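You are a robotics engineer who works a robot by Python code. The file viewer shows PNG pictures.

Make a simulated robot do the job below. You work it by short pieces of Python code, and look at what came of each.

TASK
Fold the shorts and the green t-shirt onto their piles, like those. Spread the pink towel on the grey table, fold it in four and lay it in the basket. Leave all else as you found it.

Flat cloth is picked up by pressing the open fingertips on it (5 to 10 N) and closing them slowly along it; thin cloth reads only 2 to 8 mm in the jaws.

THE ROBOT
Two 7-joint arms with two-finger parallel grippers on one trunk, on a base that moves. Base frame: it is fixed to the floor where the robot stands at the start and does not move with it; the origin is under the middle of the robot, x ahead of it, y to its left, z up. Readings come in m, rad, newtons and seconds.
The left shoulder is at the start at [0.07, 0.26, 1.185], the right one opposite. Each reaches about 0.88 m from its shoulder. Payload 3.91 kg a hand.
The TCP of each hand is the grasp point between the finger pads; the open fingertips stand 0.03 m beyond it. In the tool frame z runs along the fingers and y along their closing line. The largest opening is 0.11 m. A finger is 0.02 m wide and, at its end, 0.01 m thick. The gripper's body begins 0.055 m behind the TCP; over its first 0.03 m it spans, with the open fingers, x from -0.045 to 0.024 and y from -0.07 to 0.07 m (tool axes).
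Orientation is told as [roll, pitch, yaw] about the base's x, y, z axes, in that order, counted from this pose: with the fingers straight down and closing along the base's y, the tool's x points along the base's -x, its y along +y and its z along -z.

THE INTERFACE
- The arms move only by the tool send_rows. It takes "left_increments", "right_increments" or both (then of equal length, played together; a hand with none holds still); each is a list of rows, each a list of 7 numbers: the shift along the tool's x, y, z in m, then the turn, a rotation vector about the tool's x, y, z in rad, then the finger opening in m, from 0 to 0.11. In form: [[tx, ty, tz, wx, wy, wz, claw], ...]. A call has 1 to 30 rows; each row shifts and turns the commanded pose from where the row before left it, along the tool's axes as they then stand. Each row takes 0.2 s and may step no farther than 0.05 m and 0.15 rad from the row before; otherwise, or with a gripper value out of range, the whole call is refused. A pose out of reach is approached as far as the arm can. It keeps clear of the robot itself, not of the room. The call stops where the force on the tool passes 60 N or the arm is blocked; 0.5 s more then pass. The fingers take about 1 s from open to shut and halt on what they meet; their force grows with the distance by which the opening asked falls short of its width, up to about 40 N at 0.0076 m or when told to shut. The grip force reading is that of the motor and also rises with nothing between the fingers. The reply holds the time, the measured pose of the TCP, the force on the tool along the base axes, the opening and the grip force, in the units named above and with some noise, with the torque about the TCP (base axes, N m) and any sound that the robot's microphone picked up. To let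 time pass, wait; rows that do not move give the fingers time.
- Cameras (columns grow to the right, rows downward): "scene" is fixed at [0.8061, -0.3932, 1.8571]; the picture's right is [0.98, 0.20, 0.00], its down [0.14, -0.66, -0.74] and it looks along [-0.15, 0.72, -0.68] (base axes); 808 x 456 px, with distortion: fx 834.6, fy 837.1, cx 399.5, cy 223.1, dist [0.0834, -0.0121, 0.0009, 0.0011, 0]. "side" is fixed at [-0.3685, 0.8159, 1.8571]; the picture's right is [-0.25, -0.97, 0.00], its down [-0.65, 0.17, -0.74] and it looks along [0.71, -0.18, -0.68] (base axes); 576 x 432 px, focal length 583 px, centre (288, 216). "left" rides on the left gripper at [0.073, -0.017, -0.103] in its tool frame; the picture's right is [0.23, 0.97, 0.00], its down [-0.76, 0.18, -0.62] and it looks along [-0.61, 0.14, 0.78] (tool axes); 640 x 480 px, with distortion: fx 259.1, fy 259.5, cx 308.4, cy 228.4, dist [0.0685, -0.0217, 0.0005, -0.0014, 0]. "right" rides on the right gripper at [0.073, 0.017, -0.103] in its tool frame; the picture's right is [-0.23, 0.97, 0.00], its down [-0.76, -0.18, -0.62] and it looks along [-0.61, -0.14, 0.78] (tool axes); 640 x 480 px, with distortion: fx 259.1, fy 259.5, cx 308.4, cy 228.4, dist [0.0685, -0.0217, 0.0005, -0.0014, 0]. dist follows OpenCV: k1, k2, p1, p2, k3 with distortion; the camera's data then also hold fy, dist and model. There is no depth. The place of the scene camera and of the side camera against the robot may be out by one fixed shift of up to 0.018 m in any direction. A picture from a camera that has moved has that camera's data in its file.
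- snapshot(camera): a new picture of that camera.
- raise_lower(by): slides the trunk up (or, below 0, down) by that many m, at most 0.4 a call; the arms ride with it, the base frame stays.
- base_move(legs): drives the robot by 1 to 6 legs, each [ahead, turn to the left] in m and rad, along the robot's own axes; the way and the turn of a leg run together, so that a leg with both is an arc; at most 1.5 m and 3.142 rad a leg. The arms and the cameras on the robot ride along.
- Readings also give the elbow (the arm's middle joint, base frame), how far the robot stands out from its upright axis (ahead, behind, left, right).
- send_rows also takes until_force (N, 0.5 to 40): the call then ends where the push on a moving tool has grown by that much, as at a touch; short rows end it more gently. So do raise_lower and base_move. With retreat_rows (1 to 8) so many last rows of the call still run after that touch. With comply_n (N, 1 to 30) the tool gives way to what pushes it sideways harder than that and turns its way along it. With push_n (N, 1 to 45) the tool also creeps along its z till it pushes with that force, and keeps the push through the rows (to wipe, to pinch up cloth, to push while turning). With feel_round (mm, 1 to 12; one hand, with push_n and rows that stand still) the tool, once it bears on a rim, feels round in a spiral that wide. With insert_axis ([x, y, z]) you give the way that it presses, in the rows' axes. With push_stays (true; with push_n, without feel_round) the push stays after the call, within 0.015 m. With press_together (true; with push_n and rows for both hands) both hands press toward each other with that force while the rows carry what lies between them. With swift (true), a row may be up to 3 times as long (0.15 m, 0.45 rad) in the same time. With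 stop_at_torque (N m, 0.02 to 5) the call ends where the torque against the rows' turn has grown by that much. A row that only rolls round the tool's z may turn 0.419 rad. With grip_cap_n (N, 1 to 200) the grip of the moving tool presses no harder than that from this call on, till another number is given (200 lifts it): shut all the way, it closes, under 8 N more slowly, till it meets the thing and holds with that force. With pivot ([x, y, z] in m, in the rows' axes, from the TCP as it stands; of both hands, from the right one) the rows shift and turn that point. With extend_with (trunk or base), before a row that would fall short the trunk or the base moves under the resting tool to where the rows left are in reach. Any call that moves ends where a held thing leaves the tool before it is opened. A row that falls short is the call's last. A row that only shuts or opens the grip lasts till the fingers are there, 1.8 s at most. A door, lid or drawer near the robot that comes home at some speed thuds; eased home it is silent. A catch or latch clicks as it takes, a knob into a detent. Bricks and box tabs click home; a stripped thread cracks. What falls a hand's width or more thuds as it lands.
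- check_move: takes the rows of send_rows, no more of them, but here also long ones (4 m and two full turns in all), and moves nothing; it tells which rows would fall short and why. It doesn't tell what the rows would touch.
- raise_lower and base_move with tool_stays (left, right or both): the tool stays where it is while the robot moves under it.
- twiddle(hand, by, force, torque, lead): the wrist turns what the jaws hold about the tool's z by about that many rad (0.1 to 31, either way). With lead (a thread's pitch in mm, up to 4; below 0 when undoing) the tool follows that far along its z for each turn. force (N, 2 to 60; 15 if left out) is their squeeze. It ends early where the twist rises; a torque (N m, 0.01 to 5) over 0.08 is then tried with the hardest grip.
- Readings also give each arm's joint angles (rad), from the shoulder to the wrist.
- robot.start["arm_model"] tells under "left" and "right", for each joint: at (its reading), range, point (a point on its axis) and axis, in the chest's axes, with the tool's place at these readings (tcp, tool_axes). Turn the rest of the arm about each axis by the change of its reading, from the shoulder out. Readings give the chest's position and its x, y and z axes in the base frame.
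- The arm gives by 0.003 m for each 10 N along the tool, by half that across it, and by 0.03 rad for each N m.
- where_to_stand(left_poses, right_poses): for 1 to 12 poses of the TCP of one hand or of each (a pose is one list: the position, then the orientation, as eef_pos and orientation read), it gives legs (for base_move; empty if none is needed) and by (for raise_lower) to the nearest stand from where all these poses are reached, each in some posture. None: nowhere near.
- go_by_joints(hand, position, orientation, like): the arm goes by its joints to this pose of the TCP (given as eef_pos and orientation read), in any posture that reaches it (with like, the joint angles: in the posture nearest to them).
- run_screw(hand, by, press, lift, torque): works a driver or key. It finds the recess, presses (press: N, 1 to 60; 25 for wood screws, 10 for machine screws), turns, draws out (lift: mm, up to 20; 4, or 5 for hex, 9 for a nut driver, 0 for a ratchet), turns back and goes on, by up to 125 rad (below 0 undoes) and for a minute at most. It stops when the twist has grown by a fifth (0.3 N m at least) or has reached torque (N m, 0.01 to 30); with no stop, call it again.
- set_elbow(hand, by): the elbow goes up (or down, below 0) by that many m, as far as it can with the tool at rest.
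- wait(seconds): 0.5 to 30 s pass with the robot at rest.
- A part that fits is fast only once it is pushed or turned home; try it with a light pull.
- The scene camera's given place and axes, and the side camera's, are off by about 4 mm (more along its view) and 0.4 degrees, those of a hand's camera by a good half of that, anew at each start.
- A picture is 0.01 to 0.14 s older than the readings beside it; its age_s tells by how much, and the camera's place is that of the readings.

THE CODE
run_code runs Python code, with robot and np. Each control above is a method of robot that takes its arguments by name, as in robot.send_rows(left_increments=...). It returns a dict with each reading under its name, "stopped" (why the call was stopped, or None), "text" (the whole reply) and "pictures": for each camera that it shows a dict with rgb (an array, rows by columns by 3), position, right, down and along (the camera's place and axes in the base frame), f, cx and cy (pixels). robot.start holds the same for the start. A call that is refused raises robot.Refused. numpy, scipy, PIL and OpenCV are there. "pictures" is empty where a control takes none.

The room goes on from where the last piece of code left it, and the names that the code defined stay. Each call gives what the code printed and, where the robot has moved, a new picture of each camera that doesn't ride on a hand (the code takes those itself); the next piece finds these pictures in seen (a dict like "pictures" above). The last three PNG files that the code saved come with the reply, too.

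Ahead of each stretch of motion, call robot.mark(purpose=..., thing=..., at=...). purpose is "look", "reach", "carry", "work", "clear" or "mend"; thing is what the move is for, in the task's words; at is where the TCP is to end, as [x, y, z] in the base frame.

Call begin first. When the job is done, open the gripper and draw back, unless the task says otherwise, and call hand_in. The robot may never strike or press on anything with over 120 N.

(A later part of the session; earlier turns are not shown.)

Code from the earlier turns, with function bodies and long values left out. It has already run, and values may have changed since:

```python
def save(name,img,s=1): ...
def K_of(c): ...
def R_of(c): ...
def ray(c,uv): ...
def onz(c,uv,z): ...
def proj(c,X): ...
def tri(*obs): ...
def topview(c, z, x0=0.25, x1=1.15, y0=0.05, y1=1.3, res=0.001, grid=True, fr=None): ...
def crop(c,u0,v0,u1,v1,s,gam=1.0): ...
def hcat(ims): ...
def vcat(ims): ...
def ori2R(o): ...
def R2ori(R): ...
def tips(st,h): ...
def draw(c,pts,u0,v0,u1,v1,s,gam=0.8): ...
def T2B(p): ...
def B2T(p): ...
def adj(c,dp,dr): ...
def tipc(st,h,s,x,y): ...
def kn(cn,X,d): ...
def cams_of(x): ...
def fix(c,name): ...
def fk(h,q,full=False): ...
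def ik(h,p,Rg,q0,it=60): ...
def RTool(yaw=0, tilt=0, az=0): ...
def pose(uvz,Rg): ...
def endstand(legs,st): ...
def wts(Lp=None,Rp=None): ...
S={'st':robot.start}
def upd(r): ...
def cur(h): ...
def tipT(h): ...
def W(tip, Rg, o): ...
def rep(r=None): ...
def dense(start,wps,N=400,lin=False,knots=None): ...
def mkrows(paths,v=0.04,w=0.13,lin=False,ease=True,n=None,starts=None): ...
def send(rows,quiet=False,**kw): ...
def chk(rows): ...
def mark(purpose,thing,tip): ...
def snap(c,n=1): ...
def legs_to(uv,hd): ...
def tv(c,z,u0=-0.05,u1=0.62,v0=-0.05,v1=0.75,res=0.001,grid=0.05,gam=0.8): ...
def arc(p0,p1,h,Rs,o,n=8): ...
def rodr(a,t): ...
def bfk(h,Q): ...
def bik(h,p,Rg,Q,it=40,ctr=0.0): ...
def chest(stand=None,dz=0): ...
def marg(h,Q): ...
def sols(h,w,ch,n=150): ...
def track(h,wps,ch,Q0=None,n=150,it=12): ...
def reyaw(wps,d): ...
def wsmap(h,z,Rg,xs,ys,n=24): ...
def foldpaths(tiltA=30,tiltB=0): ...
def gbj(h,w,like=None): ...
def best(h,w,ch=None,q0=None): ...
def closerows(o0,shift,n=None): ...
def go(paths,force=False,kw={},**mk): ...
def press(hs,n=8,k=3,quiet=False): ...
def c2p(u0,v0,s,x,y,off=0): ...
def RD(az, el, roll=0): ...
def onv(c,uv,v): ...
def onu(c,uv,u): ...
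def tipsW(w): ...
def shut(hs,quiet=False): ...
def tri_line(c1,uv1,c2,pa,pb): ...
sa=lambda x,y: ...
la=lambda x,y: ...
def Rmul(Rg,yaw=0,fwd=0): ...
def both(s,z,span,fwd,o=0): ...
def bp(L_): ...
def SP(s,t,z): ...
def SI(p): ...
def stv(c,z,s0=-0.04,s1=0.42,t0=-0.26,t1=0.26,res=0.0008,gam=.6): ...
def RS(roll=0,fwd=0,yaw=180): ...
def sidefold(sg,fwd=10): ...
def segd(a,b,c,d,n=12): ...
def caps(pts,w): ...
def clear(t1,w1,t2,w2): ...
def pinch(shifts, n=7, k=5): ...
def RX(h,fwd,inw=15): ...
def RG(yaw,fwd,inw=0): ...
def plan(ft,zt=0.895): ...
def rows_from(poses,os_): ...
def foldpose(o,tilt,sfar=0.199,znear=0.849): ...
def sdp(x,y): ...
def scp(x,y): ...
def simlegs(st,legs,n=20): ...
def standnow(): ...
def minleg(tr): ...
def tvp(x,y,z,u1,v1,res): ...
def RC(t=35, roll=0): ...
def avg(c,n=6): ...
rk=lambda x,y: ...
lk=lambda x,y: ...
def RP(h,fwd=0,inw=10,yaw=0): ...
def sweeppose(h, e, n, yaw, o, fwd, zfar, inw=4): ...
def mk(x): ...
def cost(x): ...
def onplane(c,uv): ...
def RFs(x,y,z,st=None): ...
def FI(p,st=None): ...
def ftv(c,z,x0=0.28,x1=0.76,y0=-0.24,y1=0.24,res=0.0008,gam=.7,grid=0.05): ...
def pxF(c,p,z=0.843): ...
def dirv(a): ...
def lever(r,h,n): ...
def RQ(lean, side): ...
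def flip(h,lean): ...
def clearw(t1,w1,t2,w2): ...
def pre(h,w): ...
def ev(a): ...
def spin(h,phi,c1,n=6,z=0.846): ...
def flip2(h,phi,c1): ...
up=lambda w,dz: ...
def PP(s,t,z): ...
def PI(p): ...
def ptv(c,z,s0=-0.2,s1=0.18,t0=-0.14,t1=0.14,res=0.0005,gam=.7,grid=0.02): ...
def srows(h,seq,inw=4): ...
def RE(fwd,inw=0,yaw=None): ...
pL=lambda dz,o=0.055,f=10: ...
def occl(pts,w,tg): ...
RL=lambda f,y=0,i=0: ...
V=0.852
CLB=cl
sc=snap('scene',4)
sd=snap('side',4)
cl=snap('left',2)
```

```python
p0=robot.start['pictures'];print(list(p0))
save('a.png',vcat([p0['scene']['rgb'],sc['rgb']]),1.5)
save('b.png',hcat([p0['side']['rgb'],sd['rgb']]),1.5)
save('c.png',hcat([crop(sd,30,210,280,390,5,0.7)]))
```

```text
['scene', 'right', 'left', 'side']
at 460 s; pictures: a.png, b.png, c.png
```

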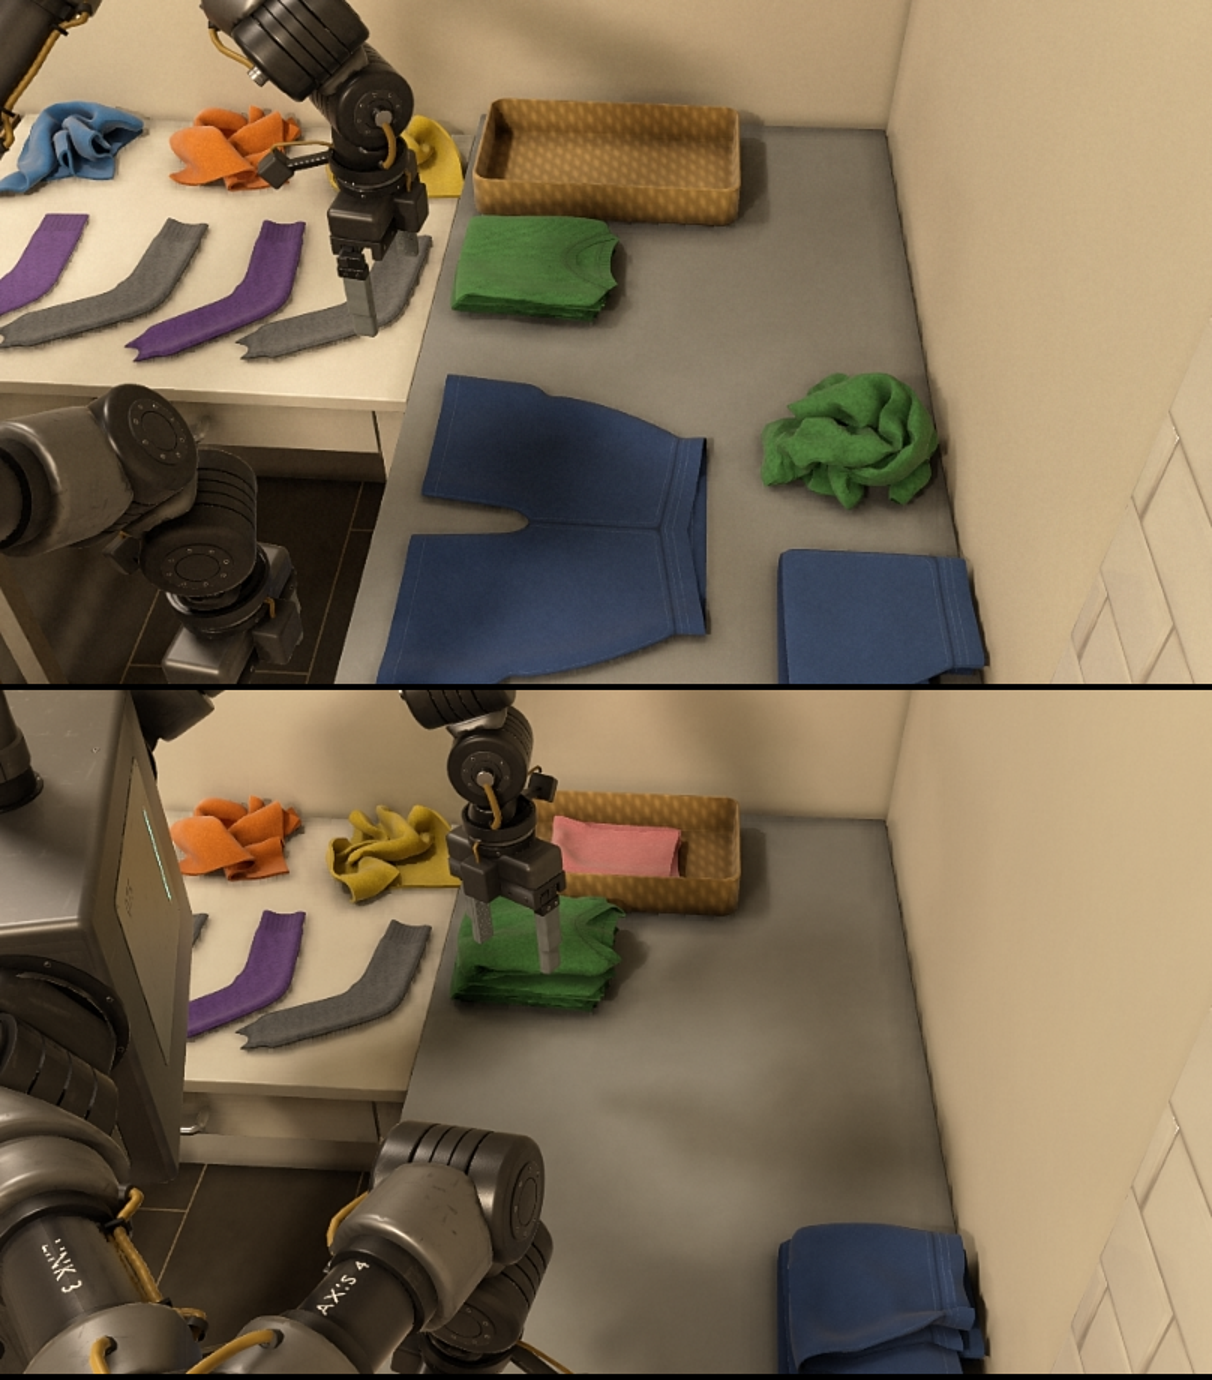

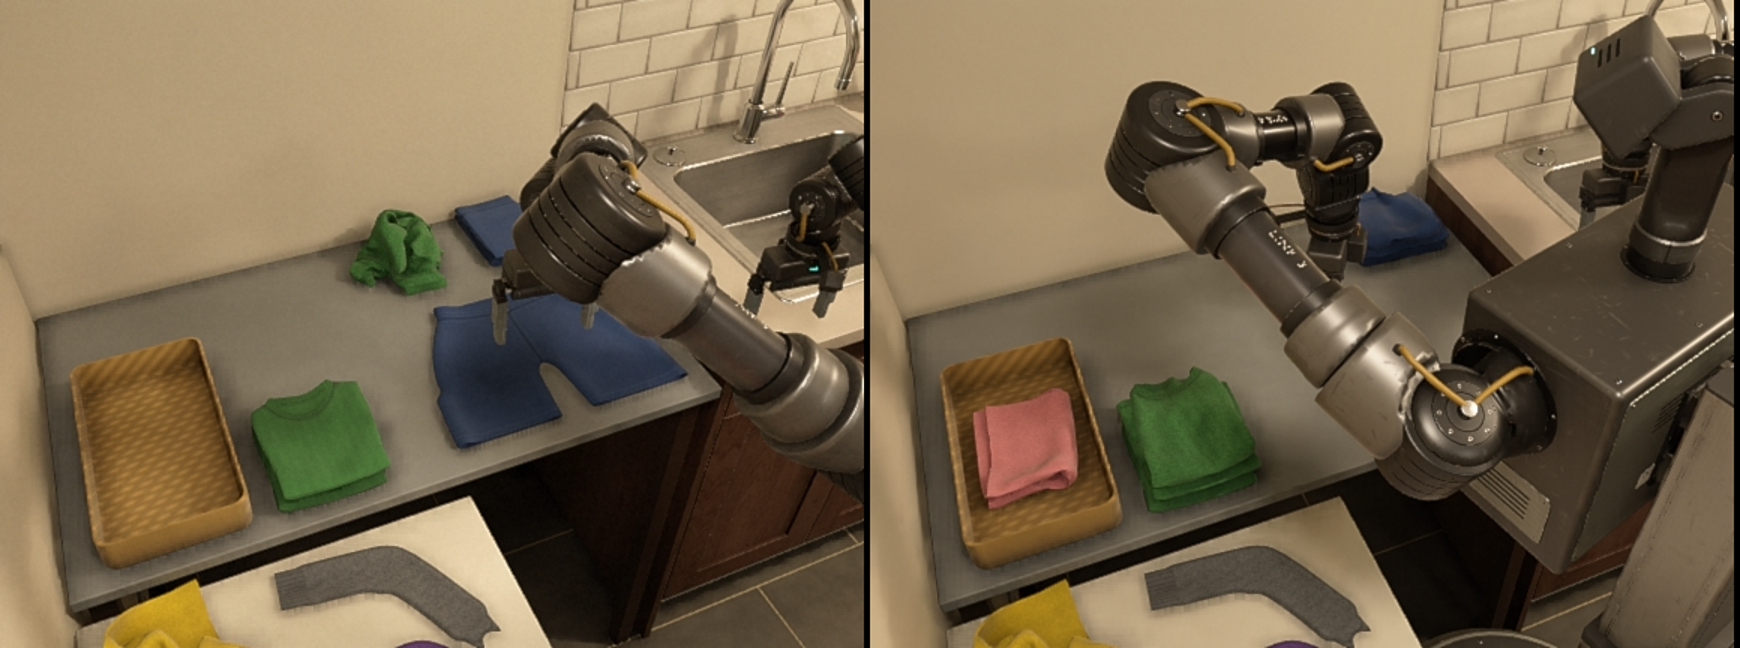

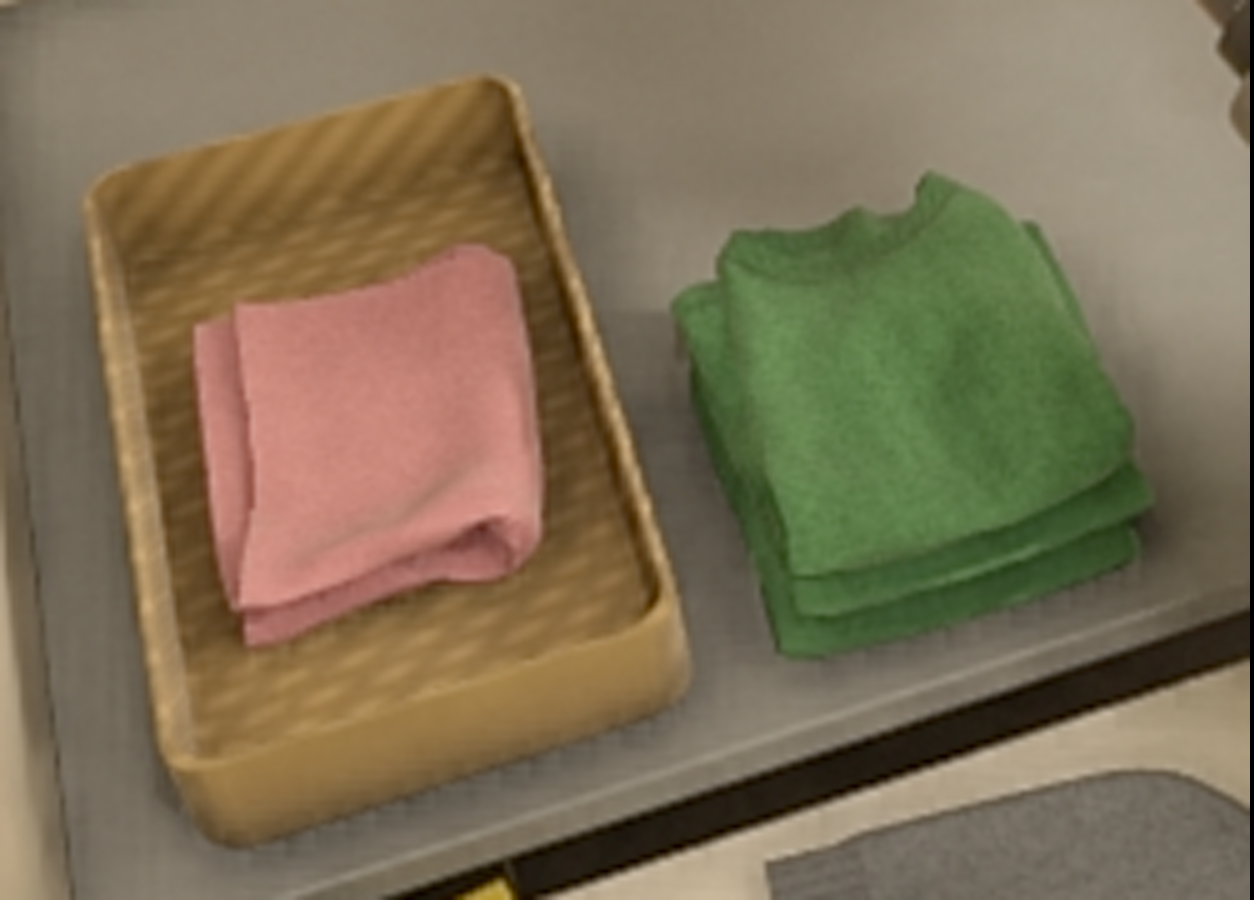

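```python
for nm,p,u in [('loop top edge',(30+492/5,210+516/5),0.118),('loop bottom',(30+490/5,210+580/5),0.113),('left top',(30+243/5,210+606/5),0.116),('left bottom',(30+247/5,210+643/5),0.110),('mid top',(30+380/5,210+566/5),0.118),('mid bottom',(30+380/5,210+597/5),0.111)]:
    print(nm,onu(sd,p,u))
for a_,b_ in [((30+492/5,210+516/5),(150+345/3,488/3)),((30+243/5,210+606/5),(150+383/3,42/3)),((30+247/5,210+643/5),(150+364/3,24/3)),((30+237/5,210+303/5),(150+957/3,294/3)),((30+195/5,210+325/5),(150+987/3,210/3))]:
    X,e_=tri((sd,a_),(CLB,b_));print(B2T(X),e_)
save('a.png',crop(sd,60,250,150,350,12,0.7))
```

```text
loop top edge [0.118 0.811 0.875]
loop bottom [0.113 0.819 0.841]
left top [0.116 0.915 0.868]
left bottom [0.11  0.918 0.851]
mid top [0.118 0.859 0.865]
mid bottom [0.111 0.863 0.854]
[0.117 0.812 0.873] [0.0021, 0.0021]
[0.113 0.914 0.871] [0.0007, 0.0007]
[0.111 0.916 0.85 ] [0.0016, 0.0016]
[0.277 0.894 0.881] [0.0004, 0.0004]
[0.275 0.914 0.876] [0.0008, 0.0008]
at 460 s; pictures: a.png
```

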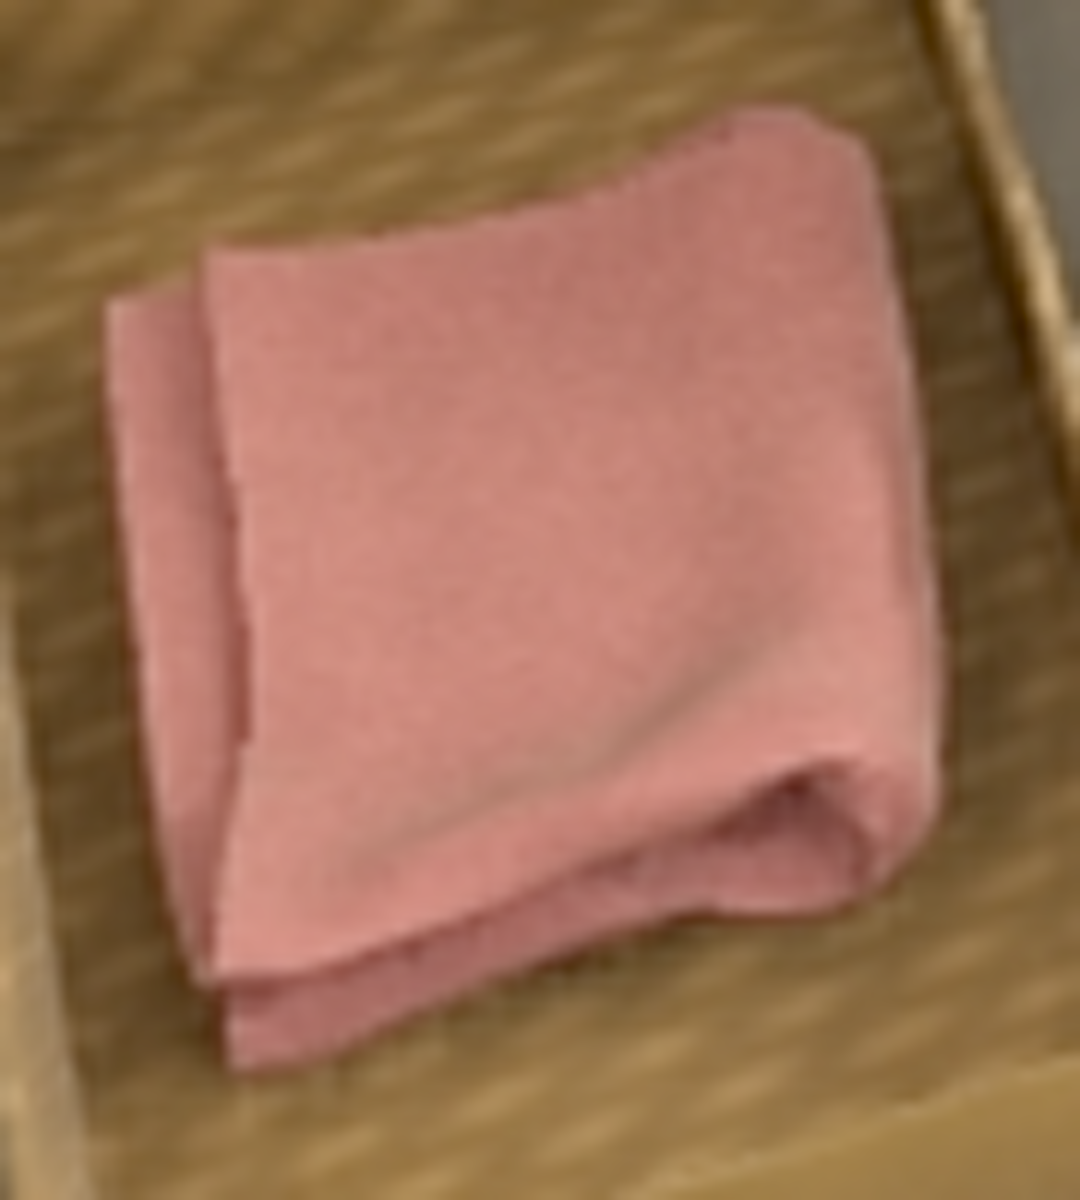

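Request:
hand_in()

```text
Handed in.
```

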